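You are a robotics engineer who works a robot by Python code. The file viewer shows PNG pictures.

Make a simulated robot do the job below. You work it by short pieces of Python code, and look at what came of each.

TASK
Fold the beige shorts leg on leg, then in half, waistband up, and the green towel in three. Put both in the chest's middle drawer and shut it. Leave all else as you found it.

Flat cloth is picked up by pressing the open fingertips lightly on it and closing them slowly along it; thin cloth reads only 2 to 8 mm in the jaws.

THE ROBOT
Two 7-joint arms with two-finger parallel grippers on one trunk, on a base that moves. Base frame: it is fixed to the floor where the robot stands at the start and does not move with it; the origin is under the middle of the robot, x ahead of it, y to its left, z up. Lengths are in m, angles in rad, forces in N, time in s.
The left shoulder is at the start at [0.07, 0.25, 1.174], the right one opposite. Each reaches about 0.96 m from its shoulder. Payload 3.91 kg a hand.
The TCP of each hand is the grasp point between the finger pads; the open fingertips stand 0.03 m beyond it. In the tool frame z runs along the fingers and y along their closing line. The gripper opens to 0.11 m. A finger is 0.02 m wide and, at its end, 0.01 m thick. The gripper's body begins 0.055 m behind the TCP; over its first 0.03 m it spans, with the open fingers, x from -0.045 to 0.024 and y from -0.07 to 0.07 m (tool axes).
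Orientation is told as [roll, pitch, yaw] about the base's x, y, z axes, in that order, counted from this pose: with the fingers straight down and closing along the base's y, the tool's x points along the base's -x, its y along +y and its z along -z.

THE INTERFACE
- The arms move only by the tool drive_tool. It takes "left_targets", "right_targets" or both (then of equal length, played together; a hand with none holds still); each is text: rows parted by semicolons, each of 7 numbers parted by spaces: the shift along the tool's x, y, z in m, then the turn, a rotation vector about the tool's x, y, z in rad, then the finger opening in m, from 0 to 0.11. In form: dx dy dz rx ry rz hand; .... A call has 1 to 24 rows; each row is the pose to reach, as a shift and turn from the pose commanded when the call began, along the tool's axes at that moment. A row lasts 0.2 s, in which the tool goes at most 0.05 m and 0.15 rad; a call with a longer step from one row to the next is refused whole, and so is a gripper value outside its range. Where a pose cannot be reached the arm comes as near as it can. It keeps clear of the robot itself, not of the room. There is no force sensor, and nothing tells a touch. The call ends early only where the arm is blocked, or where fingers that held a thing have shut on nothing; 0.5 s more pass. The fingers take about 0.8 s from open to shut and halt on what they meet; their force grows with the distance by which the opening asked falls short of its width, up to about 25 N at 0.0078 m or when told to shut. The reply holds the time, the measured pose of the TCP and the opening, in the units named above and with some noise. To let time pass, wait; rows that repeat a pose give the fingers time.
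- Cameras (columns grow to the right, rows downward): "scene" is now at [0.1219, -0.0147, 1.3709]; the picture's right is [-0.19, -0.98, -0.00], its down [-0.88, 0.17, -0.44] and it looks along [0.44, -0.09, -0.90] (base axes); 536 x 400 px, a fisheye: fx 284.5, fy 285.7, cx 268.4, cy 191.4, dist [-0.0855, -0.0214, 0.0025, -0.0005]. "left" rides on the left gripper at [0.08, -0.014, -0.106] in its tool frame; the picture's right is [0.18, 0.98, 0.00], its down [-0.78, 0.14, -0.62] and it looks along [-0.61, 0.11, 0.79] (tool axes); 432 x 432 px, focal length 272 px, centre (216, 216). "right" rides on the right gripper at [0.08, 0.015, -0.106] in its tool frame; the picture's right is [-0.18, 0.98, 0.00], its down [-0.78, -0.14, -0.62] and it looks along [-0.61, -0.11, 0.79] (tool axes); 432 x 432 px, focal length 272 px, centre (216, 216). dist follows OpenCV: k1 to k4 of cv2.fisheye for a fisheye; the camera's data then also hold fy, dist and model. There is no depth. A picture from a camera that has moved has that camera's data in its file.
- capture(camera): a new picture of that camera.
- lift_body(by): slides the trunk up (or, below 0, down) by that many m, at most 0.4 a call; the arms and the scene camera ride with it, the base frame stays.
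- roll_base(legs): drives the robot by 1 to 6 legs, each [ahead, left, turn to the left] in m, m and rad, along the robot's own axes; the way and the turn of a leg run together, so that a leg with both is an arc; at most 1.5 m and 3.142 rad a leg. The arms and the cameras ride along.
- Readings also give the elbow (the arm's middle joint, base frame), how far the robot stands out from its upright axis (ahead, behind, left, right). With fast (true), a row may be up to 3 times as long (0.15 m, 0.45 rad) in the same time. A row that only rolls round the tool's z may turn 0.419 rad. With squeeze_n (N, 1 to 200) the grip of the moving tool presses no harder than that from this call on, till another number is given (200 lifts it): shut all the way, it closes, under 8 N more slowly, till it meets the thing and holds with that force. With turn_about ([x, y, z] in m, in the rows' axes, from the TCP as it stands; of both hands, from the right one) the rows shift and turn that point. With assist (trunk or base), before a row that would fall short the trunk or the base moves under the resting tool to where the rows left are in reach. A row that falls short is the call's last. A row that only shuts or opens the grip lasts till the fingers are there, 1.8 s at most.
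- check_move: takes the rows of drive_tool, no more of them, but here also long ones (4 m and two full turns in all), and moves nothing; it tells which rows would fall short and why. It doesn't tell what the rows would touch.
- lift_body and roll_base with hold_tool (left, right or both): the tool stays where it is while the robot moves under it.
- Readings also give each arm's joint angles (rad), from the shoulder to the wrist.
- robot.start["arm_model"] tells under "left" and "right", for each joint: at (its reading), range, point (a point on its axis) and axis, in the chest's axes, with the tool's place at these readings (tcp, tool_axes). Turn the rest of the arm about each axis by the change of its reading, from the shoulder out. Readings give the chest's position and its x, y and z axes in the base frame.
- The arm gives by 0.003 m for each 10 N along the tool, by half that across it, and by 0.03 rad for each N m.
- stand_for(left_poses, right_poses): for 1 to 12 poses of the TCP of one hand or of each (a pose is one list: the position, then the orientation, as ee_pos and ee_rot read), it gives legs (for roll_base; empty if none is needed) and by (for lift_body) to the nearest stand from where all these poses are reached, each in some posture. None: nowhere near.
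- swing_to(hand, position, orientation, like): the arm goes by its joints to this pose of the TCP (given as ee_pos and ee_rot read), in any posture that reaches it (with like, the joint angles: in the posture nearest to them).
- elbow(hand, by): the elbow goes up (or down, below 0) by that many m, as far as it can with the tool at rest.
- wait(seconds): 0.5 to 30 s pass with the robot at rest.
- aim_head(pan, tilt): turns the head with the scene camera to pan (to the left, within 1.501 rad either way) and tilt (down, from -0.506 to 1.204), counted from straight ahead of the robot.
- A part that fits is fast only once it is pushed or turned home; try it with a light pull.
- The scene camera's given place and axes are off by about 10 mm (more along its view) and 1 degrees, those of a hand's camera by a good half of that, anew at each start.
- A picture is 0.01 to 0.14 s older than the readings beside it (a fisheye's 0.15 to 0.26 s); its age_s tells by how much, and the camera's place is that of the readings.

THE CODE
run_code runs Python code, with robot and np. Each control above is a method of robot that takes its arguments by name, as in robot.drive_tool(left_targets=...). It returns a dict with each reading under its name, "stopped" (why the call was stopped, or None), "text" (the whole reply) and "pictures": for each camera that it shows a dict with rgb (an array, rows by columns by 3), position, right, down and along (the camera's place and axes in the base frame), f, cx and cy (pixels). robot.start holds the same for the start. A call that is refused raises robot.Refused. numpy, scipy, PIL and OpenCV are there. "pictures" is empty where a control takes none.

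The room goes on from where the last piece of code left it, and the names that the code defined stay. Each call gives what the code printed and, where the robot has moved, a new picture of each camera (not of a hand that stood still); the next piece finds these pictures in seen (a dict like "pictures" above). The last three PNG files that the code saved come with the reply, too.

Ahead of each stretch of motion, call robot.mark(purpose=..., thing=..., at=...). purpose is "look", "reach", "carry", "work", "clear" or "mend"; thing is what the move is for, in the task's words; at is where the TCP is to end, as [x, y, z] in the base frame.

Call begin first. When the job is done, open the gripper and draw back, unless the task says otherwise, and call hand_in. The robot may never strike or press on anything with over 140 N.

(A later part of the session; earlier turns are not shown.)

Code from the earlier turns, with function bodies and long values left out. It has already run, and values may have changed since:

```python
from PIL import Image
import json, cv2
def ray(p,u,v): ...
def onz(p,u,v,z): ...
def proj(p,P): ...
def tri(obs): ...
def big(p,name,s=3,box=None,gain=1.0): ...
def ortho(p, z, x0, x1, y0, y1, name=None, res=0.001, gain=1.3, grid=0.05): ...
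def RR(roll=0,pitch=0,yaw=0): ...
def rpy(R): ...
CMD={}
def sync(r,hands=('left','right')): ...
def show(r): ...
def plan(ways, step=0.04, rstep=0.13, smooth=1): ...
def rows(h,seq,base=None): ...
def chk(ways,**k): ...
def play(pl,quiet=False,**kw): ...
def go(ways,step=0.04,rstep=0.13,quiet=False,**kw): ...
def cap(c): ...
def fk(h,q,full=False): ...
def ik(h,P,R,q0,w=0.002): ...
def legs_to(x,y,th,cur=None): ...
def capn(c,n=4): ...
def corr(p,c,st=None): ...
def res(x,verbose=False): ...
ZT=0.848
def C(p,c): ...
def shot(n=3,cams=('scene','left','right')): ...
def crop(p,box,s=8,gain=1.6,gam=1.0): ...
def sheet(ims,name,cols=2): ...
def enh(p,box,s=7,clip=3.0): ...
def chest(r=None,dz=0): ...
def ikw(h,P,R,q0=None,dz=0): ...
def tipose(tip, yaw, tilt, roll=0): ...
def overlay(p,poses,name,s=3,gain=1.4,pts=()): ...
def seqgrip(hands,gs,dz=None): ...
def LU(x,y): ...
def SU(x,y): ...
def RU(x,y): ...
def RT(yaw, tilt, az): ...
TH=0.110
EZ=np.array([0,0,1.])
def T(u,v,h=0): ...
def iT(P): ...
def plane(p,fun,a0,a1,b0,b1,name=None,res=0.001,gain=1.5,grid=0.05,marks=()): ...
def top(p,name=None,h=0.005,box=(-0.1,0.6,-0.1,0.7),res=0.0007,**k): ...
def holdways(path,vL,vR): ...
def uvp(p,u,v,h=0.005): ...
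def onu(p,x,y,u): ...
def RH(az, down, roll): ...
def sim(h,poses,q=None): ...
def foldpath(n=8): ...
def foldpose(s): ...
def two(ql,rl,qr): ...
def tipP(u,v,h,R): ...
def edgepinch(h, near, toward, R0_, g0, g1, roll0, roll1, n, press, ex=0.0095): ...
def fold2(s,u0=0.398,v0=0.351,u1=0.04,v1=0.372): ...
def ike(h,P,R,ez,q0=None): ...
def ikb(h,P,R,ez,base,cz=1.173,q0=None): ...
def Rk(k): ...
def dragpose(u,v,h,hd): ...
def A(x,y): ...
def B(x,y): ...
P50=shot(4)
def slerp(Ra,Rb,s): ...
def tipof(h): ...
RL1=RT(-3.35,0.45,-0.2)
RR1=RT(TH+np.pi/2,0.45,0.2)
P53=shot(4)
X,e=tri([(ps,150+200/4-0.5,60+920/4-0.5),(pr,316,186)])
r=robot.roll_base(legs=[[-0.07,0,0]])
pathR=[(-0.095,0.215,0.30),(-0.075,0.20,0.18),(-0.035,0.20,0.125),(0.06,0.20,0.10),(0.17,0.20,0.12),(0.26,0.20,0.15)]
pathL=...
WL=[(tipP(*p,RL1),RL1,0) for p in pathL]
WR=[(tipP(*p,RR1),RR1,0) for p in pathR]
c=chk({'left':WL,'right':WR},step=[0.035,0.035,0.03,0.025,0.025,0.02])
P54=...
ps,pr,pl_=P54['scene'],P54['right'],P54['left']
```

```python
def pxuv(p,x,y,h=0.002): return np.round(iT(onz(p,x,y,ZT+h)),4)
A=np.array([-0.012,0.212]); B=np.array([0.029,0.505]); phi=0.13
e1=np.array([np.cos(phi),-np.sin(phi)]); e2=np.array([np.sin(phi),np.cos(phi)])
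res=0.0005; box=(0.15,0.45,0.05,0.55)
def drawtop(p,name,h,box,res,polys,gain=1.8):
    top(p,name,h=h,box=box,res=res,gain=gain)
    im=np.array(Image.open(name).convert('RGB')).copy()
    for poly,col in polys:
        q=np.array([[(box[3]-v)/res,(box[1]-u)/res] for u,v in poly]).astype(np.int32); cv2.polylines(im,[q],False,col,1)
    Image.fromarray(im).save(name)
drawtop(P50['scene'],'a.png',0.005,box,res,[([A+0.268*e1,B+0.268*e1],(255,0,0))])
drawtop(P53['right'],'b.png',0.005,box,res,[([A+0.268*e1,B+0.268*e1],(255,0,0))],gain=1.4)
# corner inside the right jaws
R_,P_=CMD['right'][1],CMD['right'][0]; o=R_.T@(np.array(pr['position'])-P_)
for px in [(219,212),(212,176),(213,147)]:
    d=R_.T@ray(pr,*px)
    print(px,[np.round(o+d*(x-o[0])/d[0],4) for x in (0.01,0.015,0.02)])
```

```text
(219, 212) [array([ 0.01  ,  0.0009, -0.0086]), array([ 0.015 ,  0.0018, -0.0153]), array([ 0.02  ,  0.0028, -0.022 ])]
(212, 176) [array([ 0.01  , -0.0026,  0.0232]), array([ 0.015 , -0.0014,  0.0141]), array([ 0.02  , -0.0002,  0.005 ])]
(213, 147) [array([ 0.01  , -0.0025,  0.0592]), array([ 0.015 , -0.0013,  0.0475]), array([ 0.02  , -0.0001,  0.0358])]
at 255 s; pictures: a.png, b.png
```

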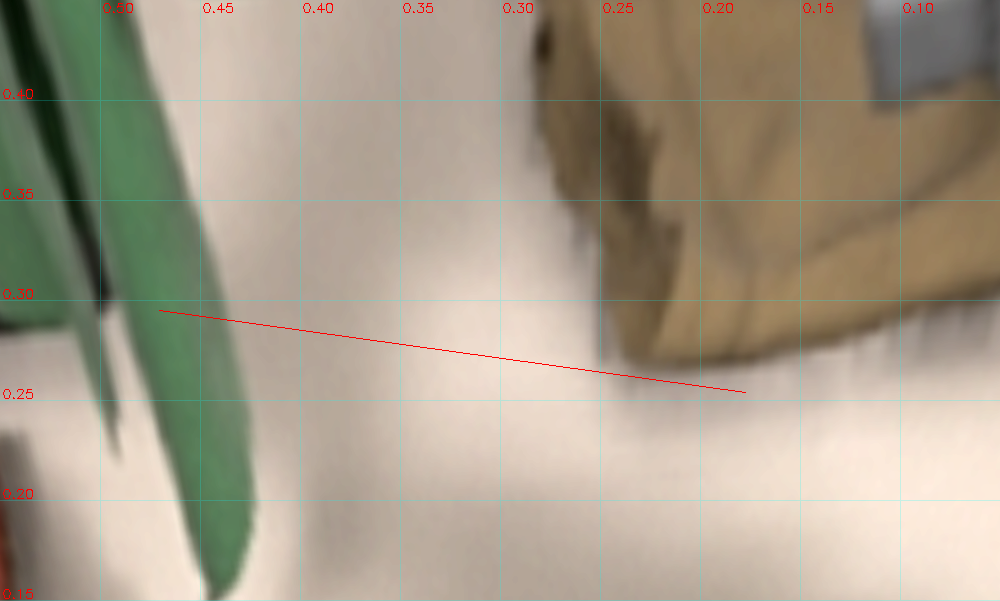

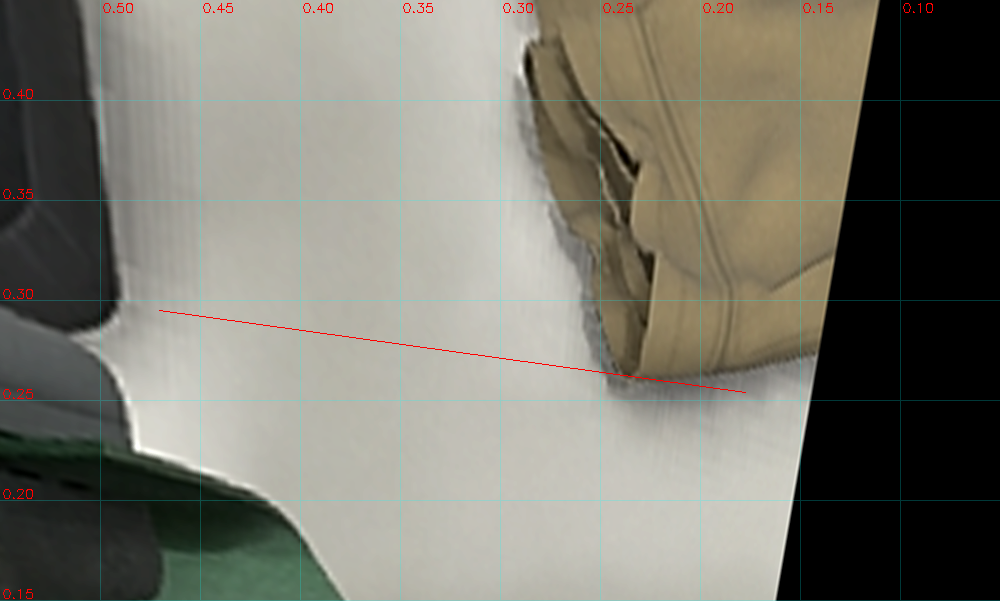

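```python
def TW(s,t,h): q=A+s*e1+t*e2; return T(q[0],q[1],h)
azT=TH-phi
RR2=RT(azT+np.pi/2,0.6,azT); RL2=RT(-3.4,0.1,-0.2)
pR=[(0.272,0.021,0.107),(0.245,0.019,0.09),(0.21,0.018,0.066),(0.18,0.017,0.038),(0.160,0.017,0.014)]
pL=[(0.258,0.241,0.10),(0.245,0.241,0.083),(0.215,0.241,0.06),(0.19,0.241,0.033),(0.172,0.241,0.010)]
WL=[];WR=[]
for i,(a,b) in enumerate(zip(pL,pR)):
    s=(i+1)/5; Rl,Rr=slerp(RL1,RL2,s),slerp(RR1,RR2,s)
    WL.append((TW(*a)-Rl[:,2]*0.03,Rl,0)); WR.append((TW(*b)-Rr[:,2]*0.03,Rr,0))
    print(round(np.linalg.norm(TW(*a)-TW(*b)),3),end=' ')
c=chk({'left':WL,'right':WR},step=0.02)
if 'short' not in c['text']:
    robot.mark(purpose='work',thing='green towel',at=[float(x) for x in WR[-1][0]])
    go({'left':WL,'right':WR},step=[0.022,0.02,0.02,0.018,0.014])
    P55=shot(4)
    top(P55['scene'],'a.png',h=0.004,box=(-0.06,0.36,0.10,0.58),res=0.0005,gain=1.8)
    big(P55['left'],'b.png',3,(60,40,432,300),1.2)
```

```text
0.221 0.222 0.223 0.224 0.224 11 rows: every row is in reach
t 258.3 stopped None base [-0.2947, 0.4187, 0.098] chest z 1.1707
  left [0.3999, 0.634, 0.889] [-0.007, 0.098, 2.884] gap 0.0026 err mm [1.5 0.4 1.1] q [1.438, 0.476, -1.588, 1.314, 1.419, -1.379, -2.644]
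  right [0.3693, 0.4088, 0.8872] [-0.601, -0.004, 1.548] gap 0.002 err mm [ 1.3 -0.8  0.4] q [1.517, 0.431, -1.826, 1.728, 0.848, -1.274, 0.047]
at 258 s; pictures: scene, right, left, a.png, b.png
```

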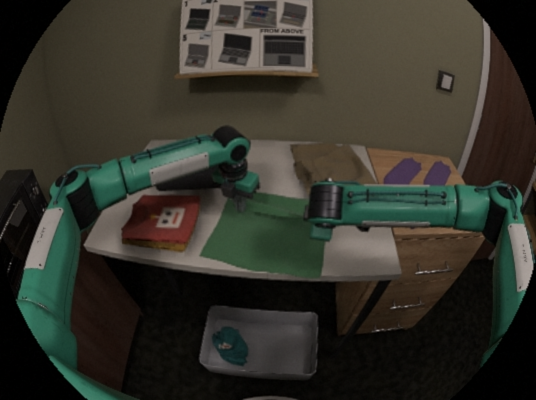

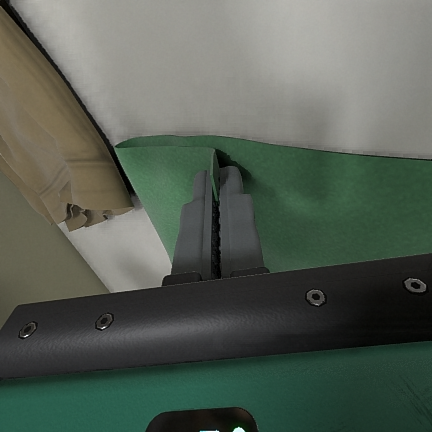

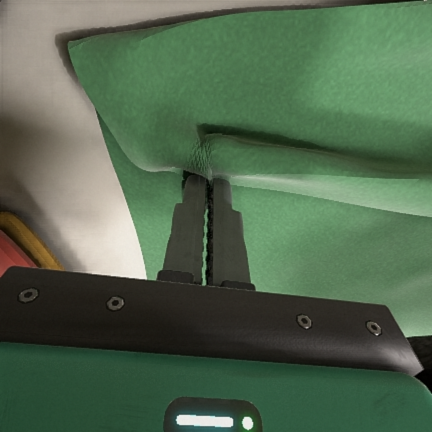

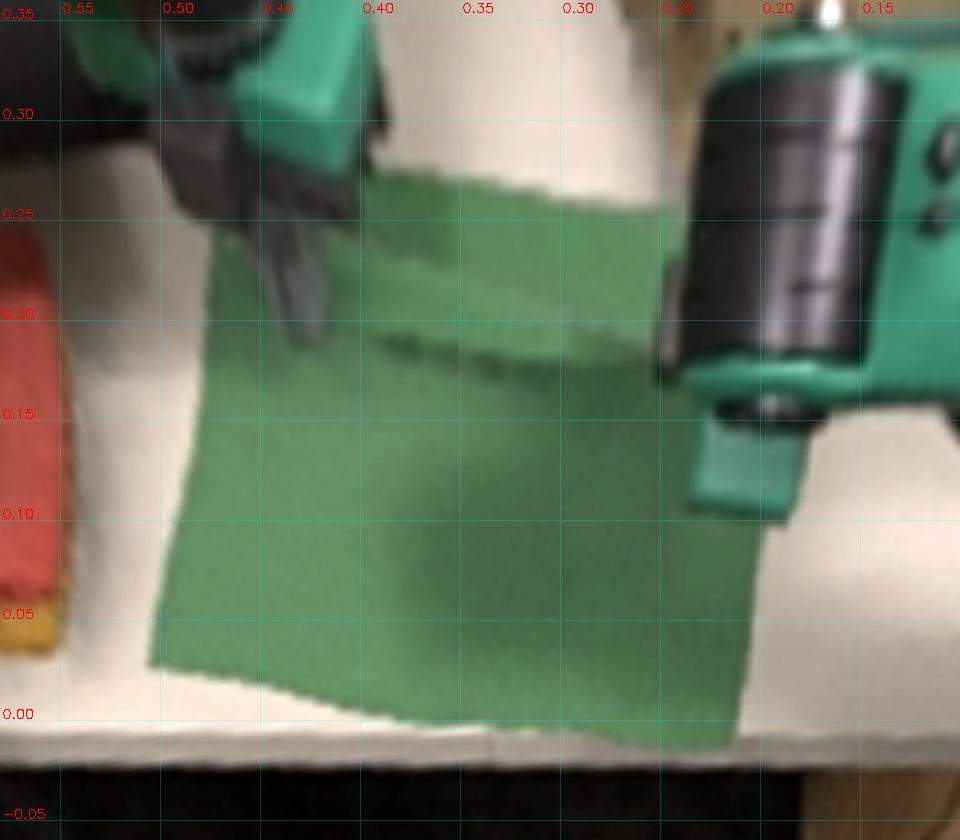

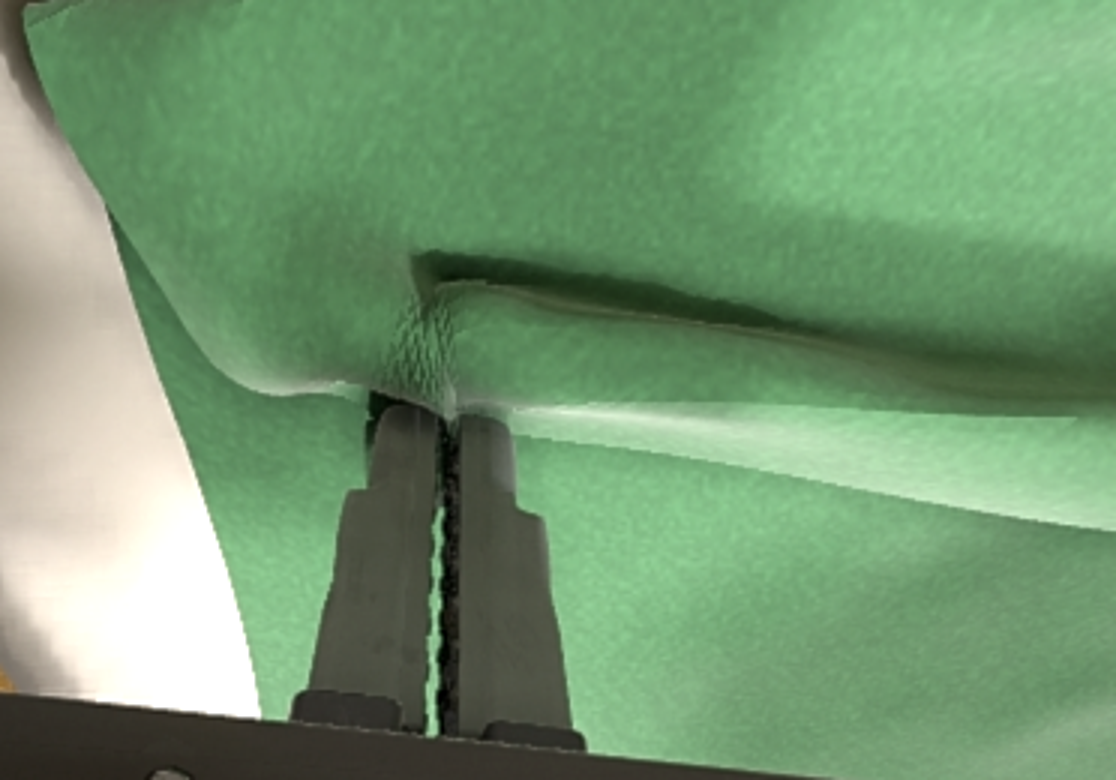

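```python
lines=[([A+s*e1,A+s*e1+0.296*e2],(255,0,0)) for s in (0.133,0.267)]+[([A,A+0.27*e1],(255,255,0)),([A+0.296*e2,A+0.27*e1+0.296*e2],(255,255,0))]
drawtop(P55['left'],'a.png',0.006,(0.08,0.33,0.28,0.54),0.0003,lines,gain=1.2)
drawtop(P55['right'],'b.png',0.004,(0.04,0.30,0.12,0.38),0.0003,lines,gain=1.6)
big(P55['scene'],'c.png',9,(205,180,325,240),2.2)
```

```text
at 258 s; pictures: a.png, b.png, c.png
```

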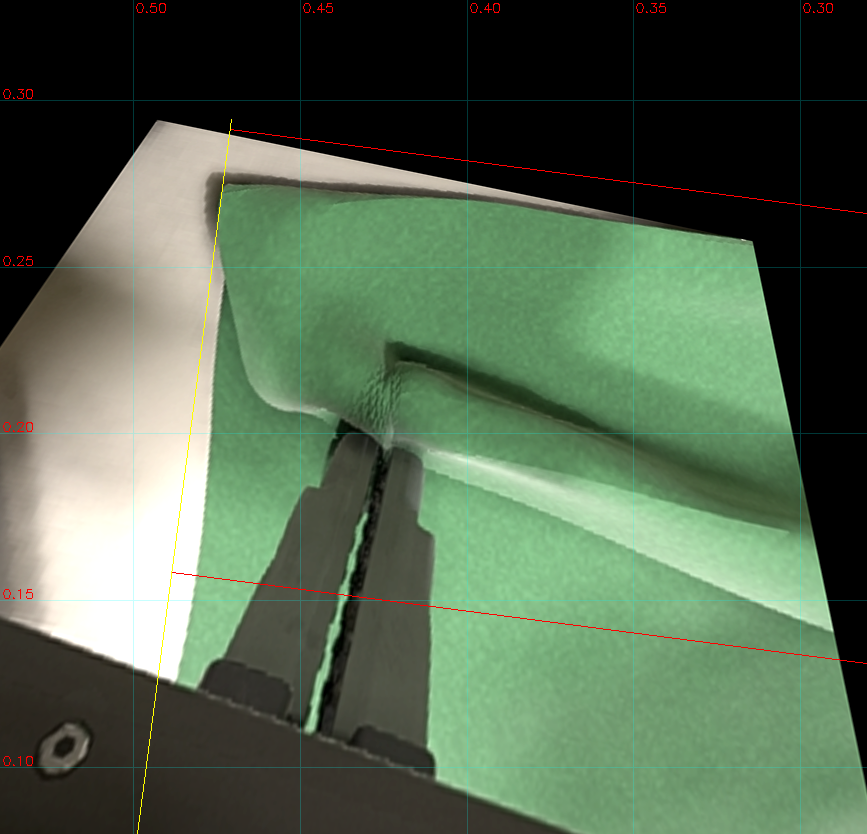

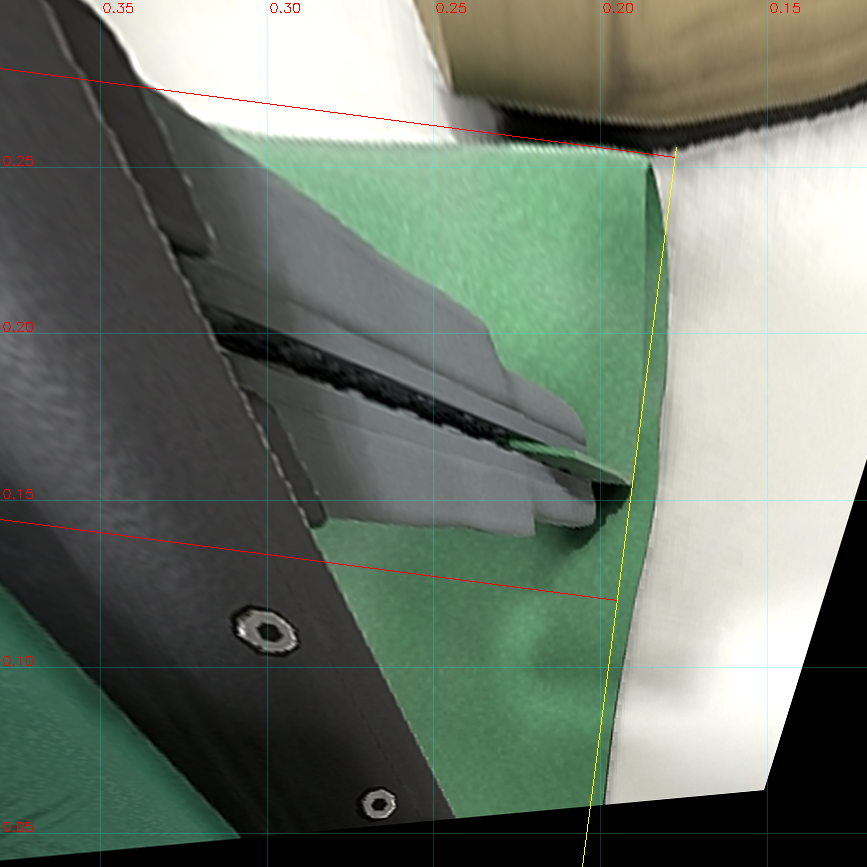

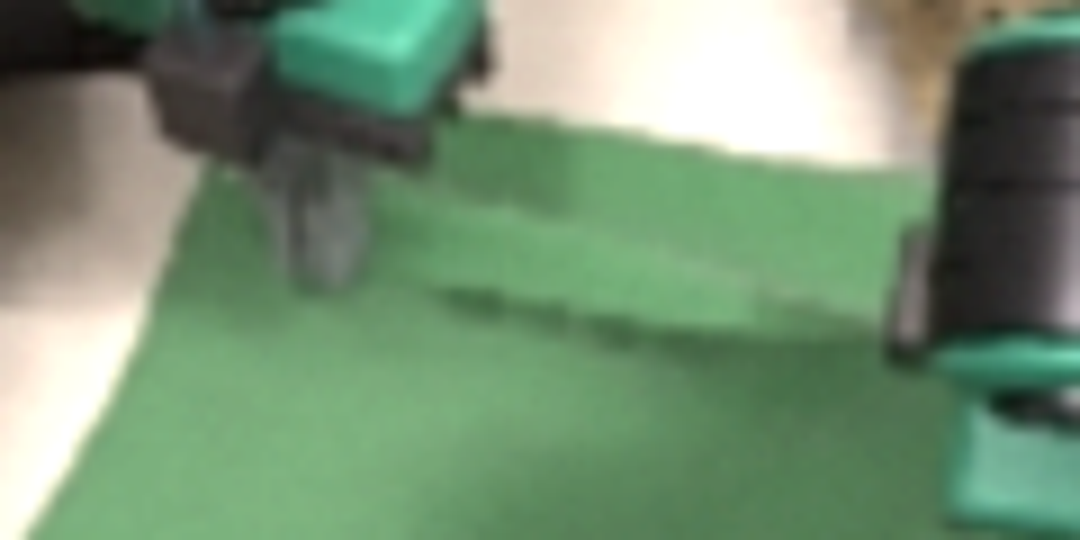

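```python
RL3=RT(-3.68,0.1,-0.2)
pL=[(0.19,0.240,0.04),(0.228,0.236,0.062),(0.212,0.239,0.034),(0.196,0.241,0.010)]
WL=[]
for i,a in enumerate(pL):
    Rl=slerp(RL2,RL3,(i+1)/4); WL.append((TW(*a)-Rl[:,2]*0.03,Rl,0))
c=chk({'left':WL},step=0.02)
if 'short' not in c['text']:
    robot.mark(purpose='work',thing='green towel',at=[float(x) for x in WL[-1][0]])
    go({'left':WL},step=[0.022,0.022,0.018,0.015])
    P56=shot(4)
    drawtop(P56['left'],'a.png',0.006,(0.08,0.33,0.28,0.54),0.0003,lines,gain=1.2)
    drawtop(P56['scene'],'b.png',0.004,(-0.06,0.36,0.10,0.58),0.0005,lines,gain=1.8)
```

```text
8 rows: every row is in reach
t 260.4 stopped None base [-0.2947, 0.4187, 0.098] chest z 1.1706
  left [0.4233, 0.6335, 0.8886] [-0.031, 0.094, 2.604] gap 0.0026 err mm [0.9 0.4 0.7] q [1.44, 0.426, -1.587, 1.204, 1.435, -1.372, -2.985]
  right [0.3693, 0.4087, 0.8872] [-0.6, -0.003, 1.546] gap 0.002 err mm [ 1.3 -0.9  0.4] q [1.517, 0.431, -1.826, 1.728, 0.848, -1.274, 0.049]
at 260 s; pictures: scene, left, a.png, b.png
```

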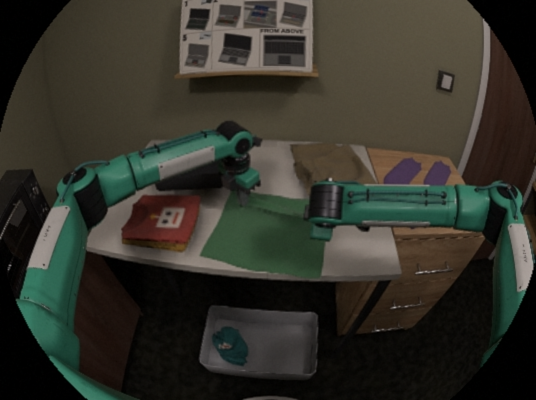

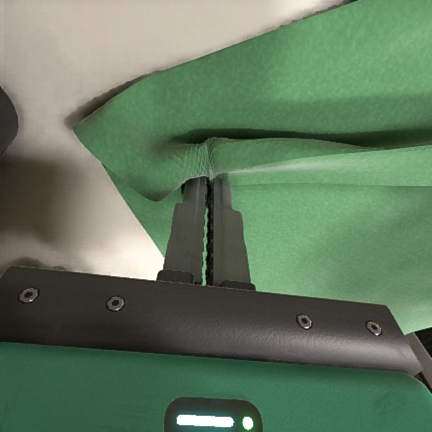

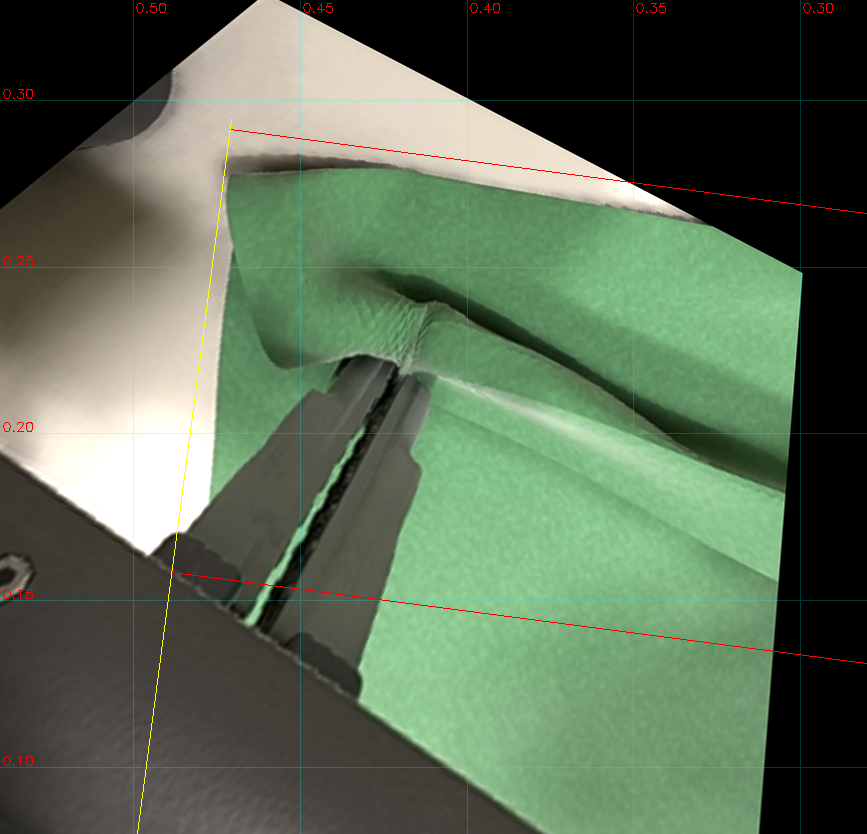

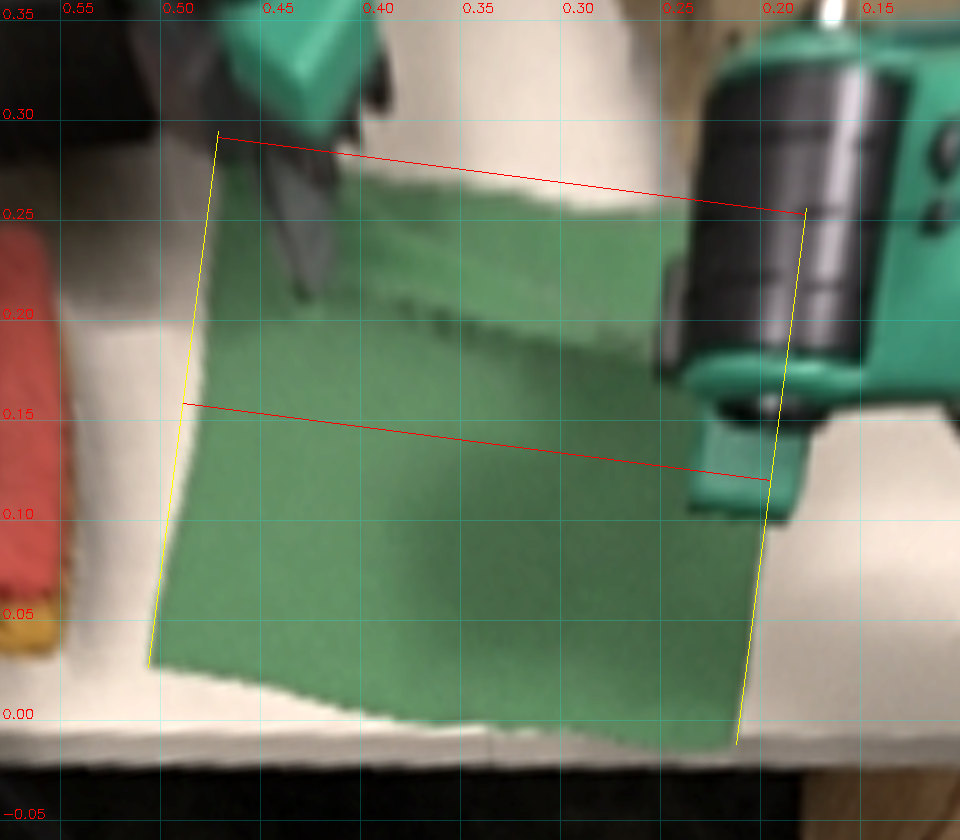

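```python
PL,RL_=CMD['left'][:2]; PR,RR_=CMD['right'][:2]
E1=np.r_[np.cos(azT),np.sin(azT),0]; E2=np.r_[-np.sin(azT),np.cos(azT),0]
RLp=RR(0,0,azT-np.pi/2); RRp=RR(0,0,azT+np.pi/2)
robot.mark(purpose='clear',thing='green towel',at=[float(x) for x in TW(0.08,0.26,0.13)])
play({'left':[(PL,RL_,0.03)],'right':[(PR,RR_,0.018)]},quiet=True)
WL=[(PL+EZ*0.022-E1*0.012,RL_,0.034),(TW(0.15,0.25,0.11),RT(-3.2,0.1,-0.2),0.036),(TW(0.09,0.262,0.135),RT(-2.4,0.05,-0.2),0.036),(TW(0.03,0.27,0.12),RLp,0.036)]
WR=[(PR-RR_[:,2]*0.035,RR_,0.02),(TW(0.085,0.017,0.095),RT(azT+np.pi/2,0.45,azT),0.03),(TW(0.05,0.02,0.125),RT(azT+np.pi/2,0.22,azT),0.036),(TW(0.03,0.025,0.12),RRp,0.036)]
c=chk({'left':WL,'right':WR},step=[0.018,0.035,0.035,0.035],rstep=0.145)
if 'short' not in c['text']:
    robot.mark(purpose='reach',thing='green towel',at=[float(x) for x in TW(0.025,0.27,0.03)])
    go({'left':WL,'right':WR},step=[0.018,0.035,0.035,0.035],rstep=0.145)
    P57=shot(4)
    drawtop(P57['scene'],'b.png',0.004,(-0.06,0.36,0.10,0.58),0.0005,lines,gain=1.8)
```

```text
17 rows: every row is in reach
t 264.8 stopped None base [-0.2947, 0.4186, 0.098] chest z 1.1664
  left [0.2602, 0.6657, 0.9681] [0.003, -0.002, -1.587] gap 0.0368 err mm [0.2 0.9 0.1] q [1.527, 0.75, -1.529, 1.817, 1.536, -1.587, -0.618]
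  right [0.2557, 0.4203, 0.9684] [-0.002, -0.002, 1.548] gap 0.036 err mm [0.6 0.4 0.4] q [1.607, 0.447, -1.63, 1.785, 1.588, -1.518, -0.113]
at 265 s; pictures: scene, right, left, b.png
```

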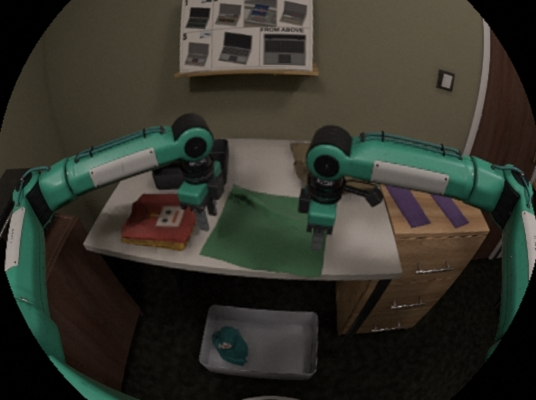

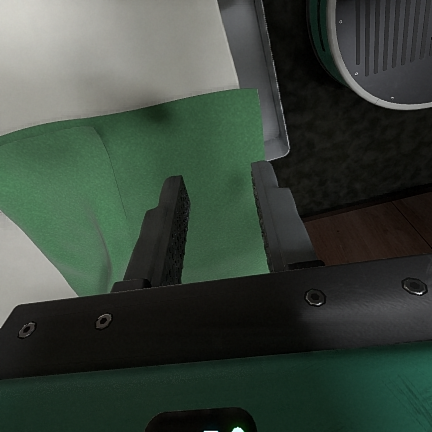

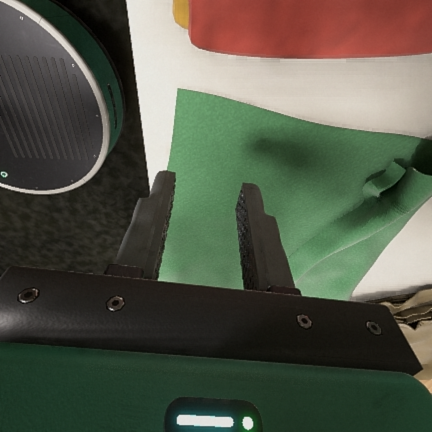

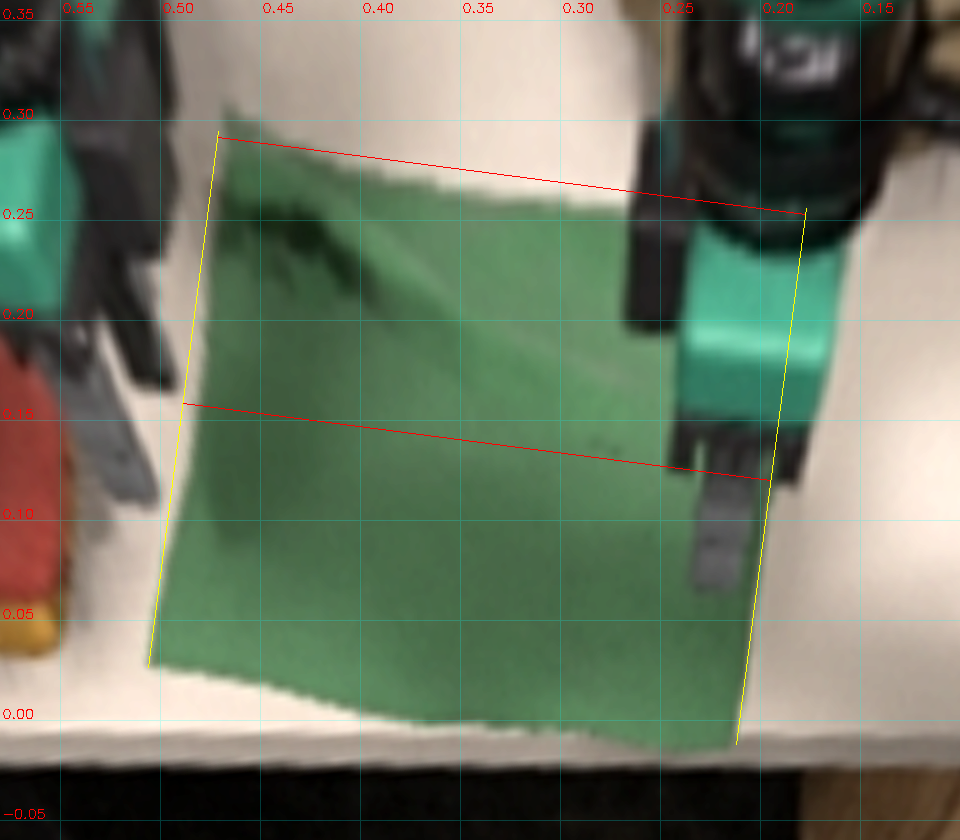

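```python
big(P57['left'],'a.png',7,(280,115,432,300),1.5)
big(P57['scene'],'b.png',14,(212,178,292,235),2.4)
big(P57['right'],'c.png',5,(0,100,200,310),1.8)
```

```text
at 265 s; pictures: a.png, b.png, c.png
```

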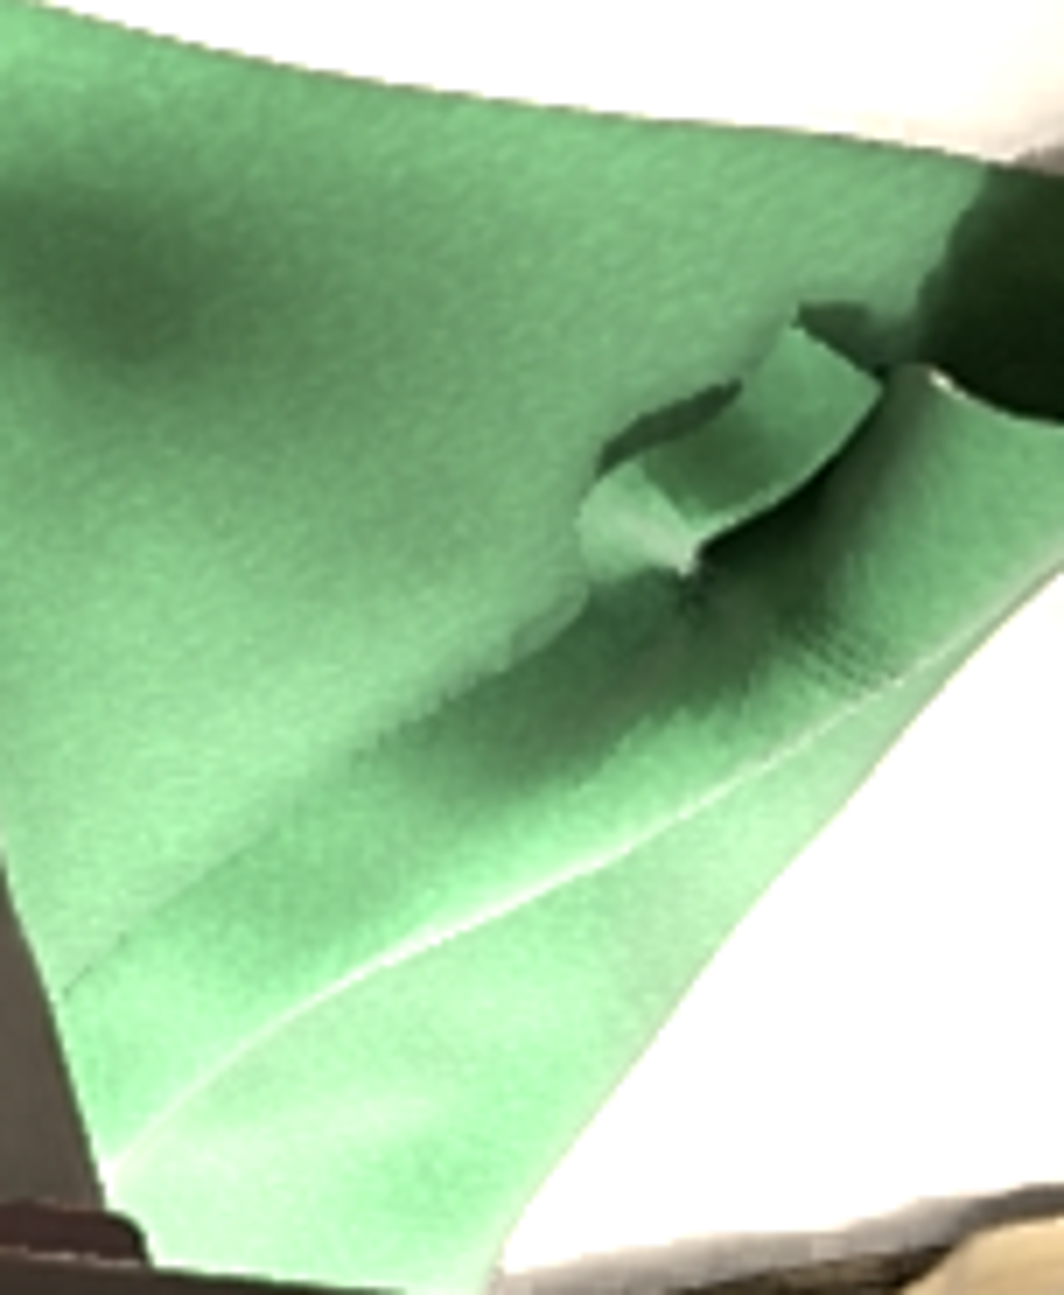

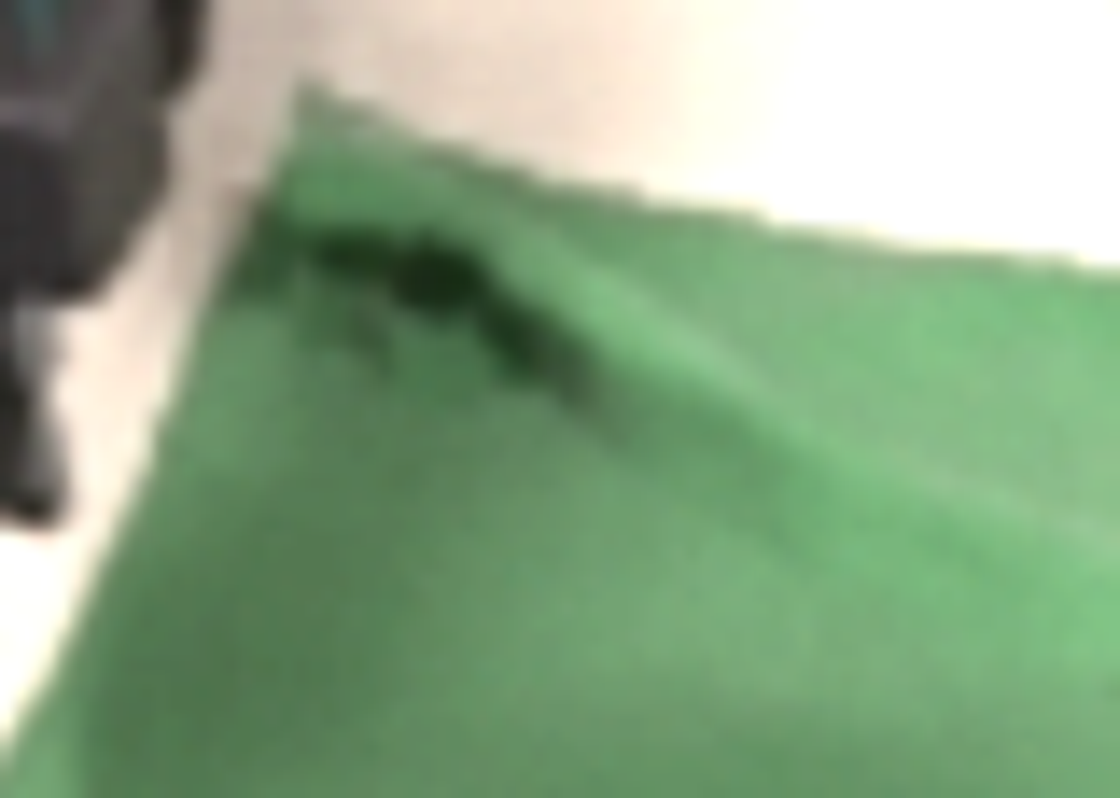

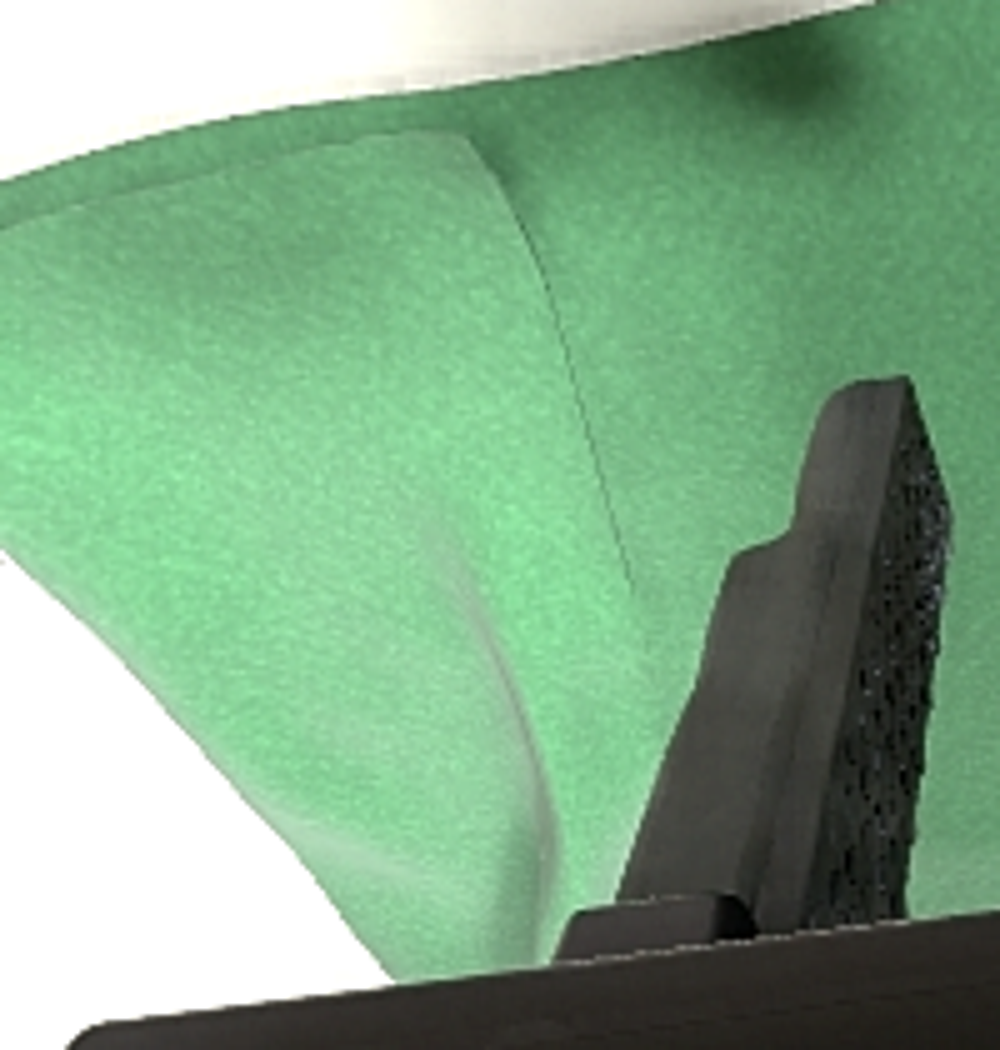

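```python
pl_,ps=P57['left'],P57['scene']
F={'a':(797,322),'b':(880,385),'c':(690,560),'d':(580,520),'e':(585,590),'edge1':(380,750),'edge2':(65,990),'archbase':(925,368),'archtop':(1060,545)}
for k,(x,y) in F.items():
    print(k,[pxuv(pl_,280+x/7-0.5,115+y/7-0.5,h)[:2] for h in (0.004,0.015,0.03)])
print('scene dark',pxuv(ps,212+440/14-.5,178+270/14-.5,0.006),'tab shadow',pxuv(ps,212+360/14-.5,178+340/14-.5,0.003),'peak',pxuv(ps,212+300/14-.5,178+78/14-.5,0.03))
print('right corner of flap',pxuv(P57['right'],468/5-.5,100+137/5-.5,0.004),pxuv(P57['right'],635/5-.5,100+590/5-.5,0.004))
drawtop(pl_,'a.png',0.004,(0.10,0.32,0.30,0.54),0.00025,lines,gain=1.4)
drawtop(P57['right'],'b.png',0.003,(-0.05,0.30,0.15,0.45),0.0004,lines,gain=1.8)
```

```text
a [array([0.2181, 0.458 ]), array([0.2099, 0.4633]), array([0.1988, 0.4704])]
b [array([0.2328, 0.4497]), array([0.2239, 0.4553]), array([0.2118, 0.4631])]
c [array([0.2194, 0.4219]), array([0.2112, 0.429 ]), array([0.2   , 0.4386])]
d [array([0.2017, 0.4278]), array([0.1944, 0.4346]), array([0.1844, 0.4438])]
e [array([0.2067, 0.4164]), array([0.1992, 0.4238]), array([0.1888, 0.4338])]
edge1 [array([0.187 , 0.3866]), array([0.1804, 0.3955]), array([0.1715, 0.4075])]
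edge2 [array([0.1507, 0.3336]), array([0.1459, 0.3451]), array([0.1394, 0.3608])]
archbase [array([0.2375, 0.4523]), array([0.2283, 0.4578]), array([0.2159, 0.4654])]
archtop [array([0.2693, 0.4263]), array([0.2586, 0.4332]), array([0.2439, 0.4425])]
scene dark [0.2462 0.4291 0.006 ] tab shadow [0.2268 0.4431 0.003 ] peak [0.2778 0.4624 0.03  ]
right corner of flap [0.1171 0.1997 0.004 ] [0.1397 0.2902 0.004 ]
at 265 s; pictures: a.png, b.png
```

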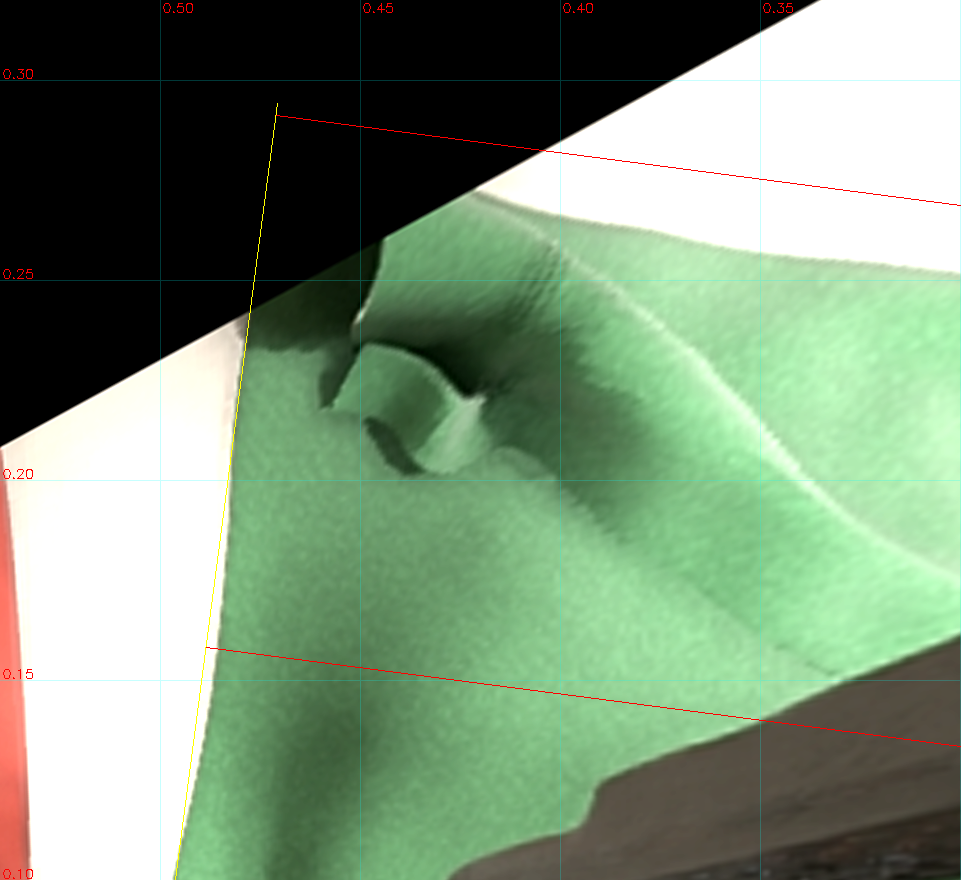

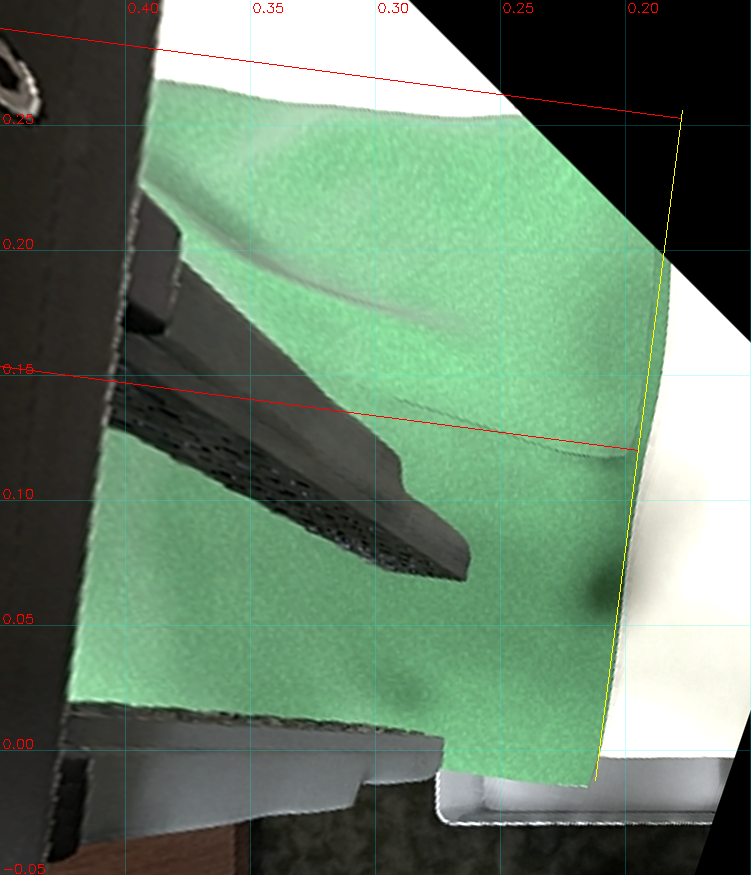

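```python
Rb=RR(0,0,-1.9)
WL=[(tipP(0.17,0.452,0.06,Rb),Rb,0.006),(tipP(0.221,0.437,0.035,Rb),Rb,0.0),(tipP(0.224,0.436,0.008,Rb),Rb,0.0),(tipP(0.2225,0.4365,0.0005,Rb),Rb,0.0)]
robot.mark(purpose='mend',thing='green towel',at=[float(x) for x in tipP(0.168,0.463,0.0005,Rb)])
go({'left':WL},step=[0.04,0.03,0.016,0.006])
P58=shot(3,['left'])
big(P58['left'],'a.png',4,(90,60,350,280),1.3)
```

```text
t 266.9 stopped None base [-0.2947, 0.4187, 0.098] chest z 1.1679
  left [0.4348, 0.6447, 0.8794] [0.003, 0.0, -1.897] gap 0.0 err mm [1.8 0.3 0.9] q [1.419, 0.367, -1.546, 1.049, 1.459, -1.468, -1.309]
  right [0.2559, 0.4197, 0.9682] [0.0, -0.004, 1.548] gap 0.036 err mm [ 0.8 -0.2  0.2] q [1.604, 0.449, -1.63, 1.787, 1.587, -1.515, -0.113]
at 267 s; pictures: scene, left, a.png
```

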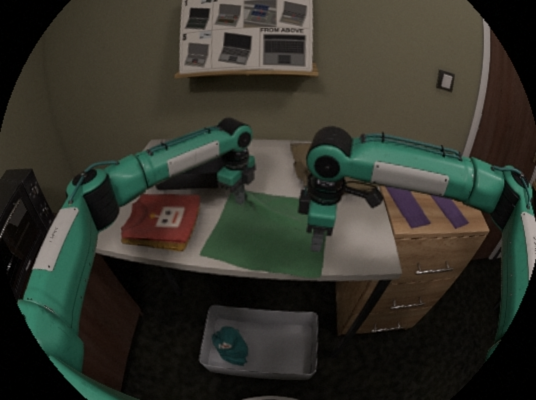

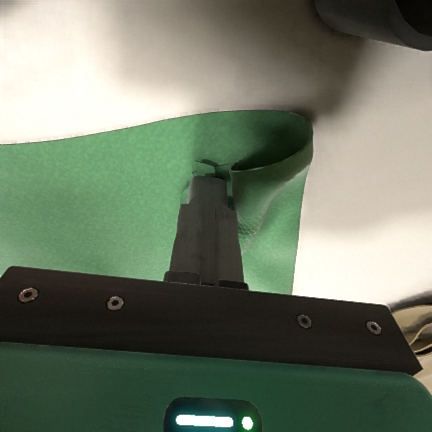

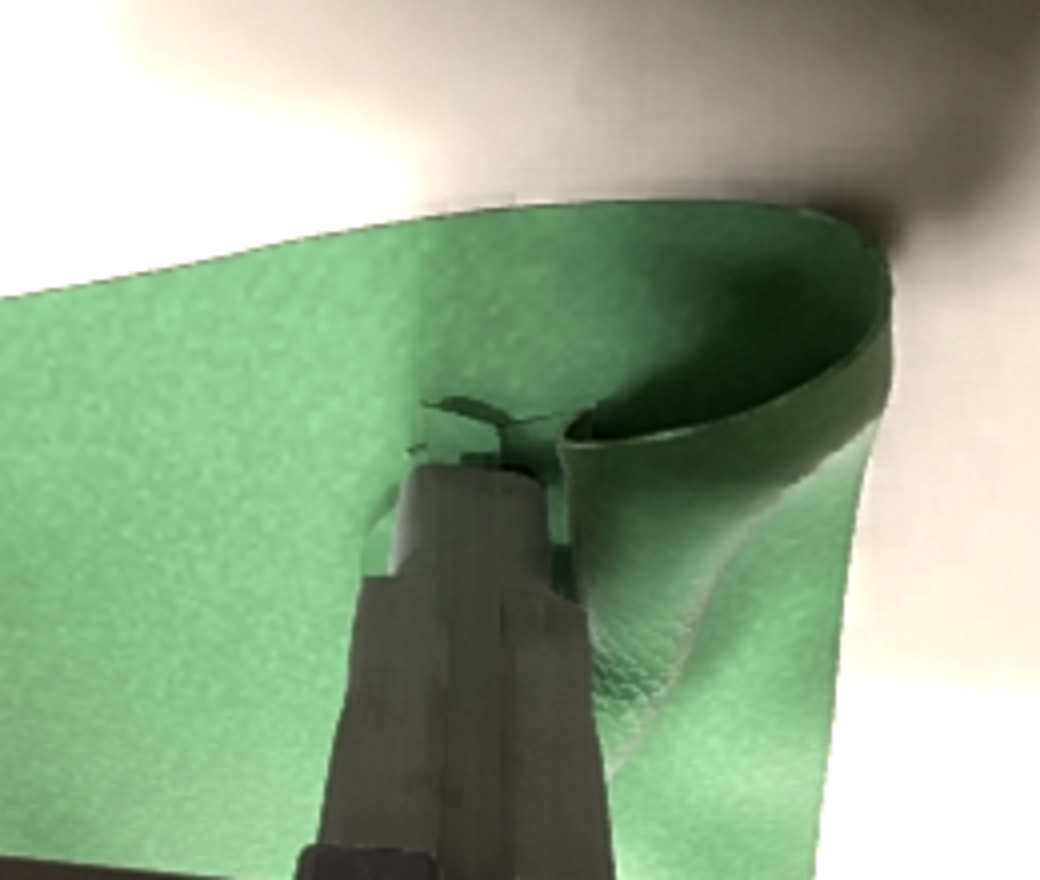

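```python
go({'left':[(tipP(0.168,0.462,0.0,Rb),Rb,0.0)]},step=0.011)
P59=shot(3,['left','scene'])
big(P59['left'],'a.png',3,(90,40,432,290),1.3)
drawtop(P59['left'],'b.png',0.004,(0.10,0.32,0.32,0.54),0.00028,lines,gain=1.3)
```

```text
t 268.6 stopped None base [-0.2947, 0.4187, 0.098] chest z 1.167
  left [0.3765, 0.6648, 0.8792] [0.005, -0.002, -1.897] gap 0.0 err mm [0.4 1.  1.2] q [1.417, 0.531, -1.569, 1.339, 1.456, -1.459, -1.182]
  right [0.2557, 0.42, 0.9683] [0.0, -0.004, 1.548] gap 0.036 err mm [0.6 0.1 0.3] q [1.606, 0.449, -1.63, 1.785, 1.588, -1.517, -0.113]
at 269 s; pictures: scene, left, a.png, b.png
```

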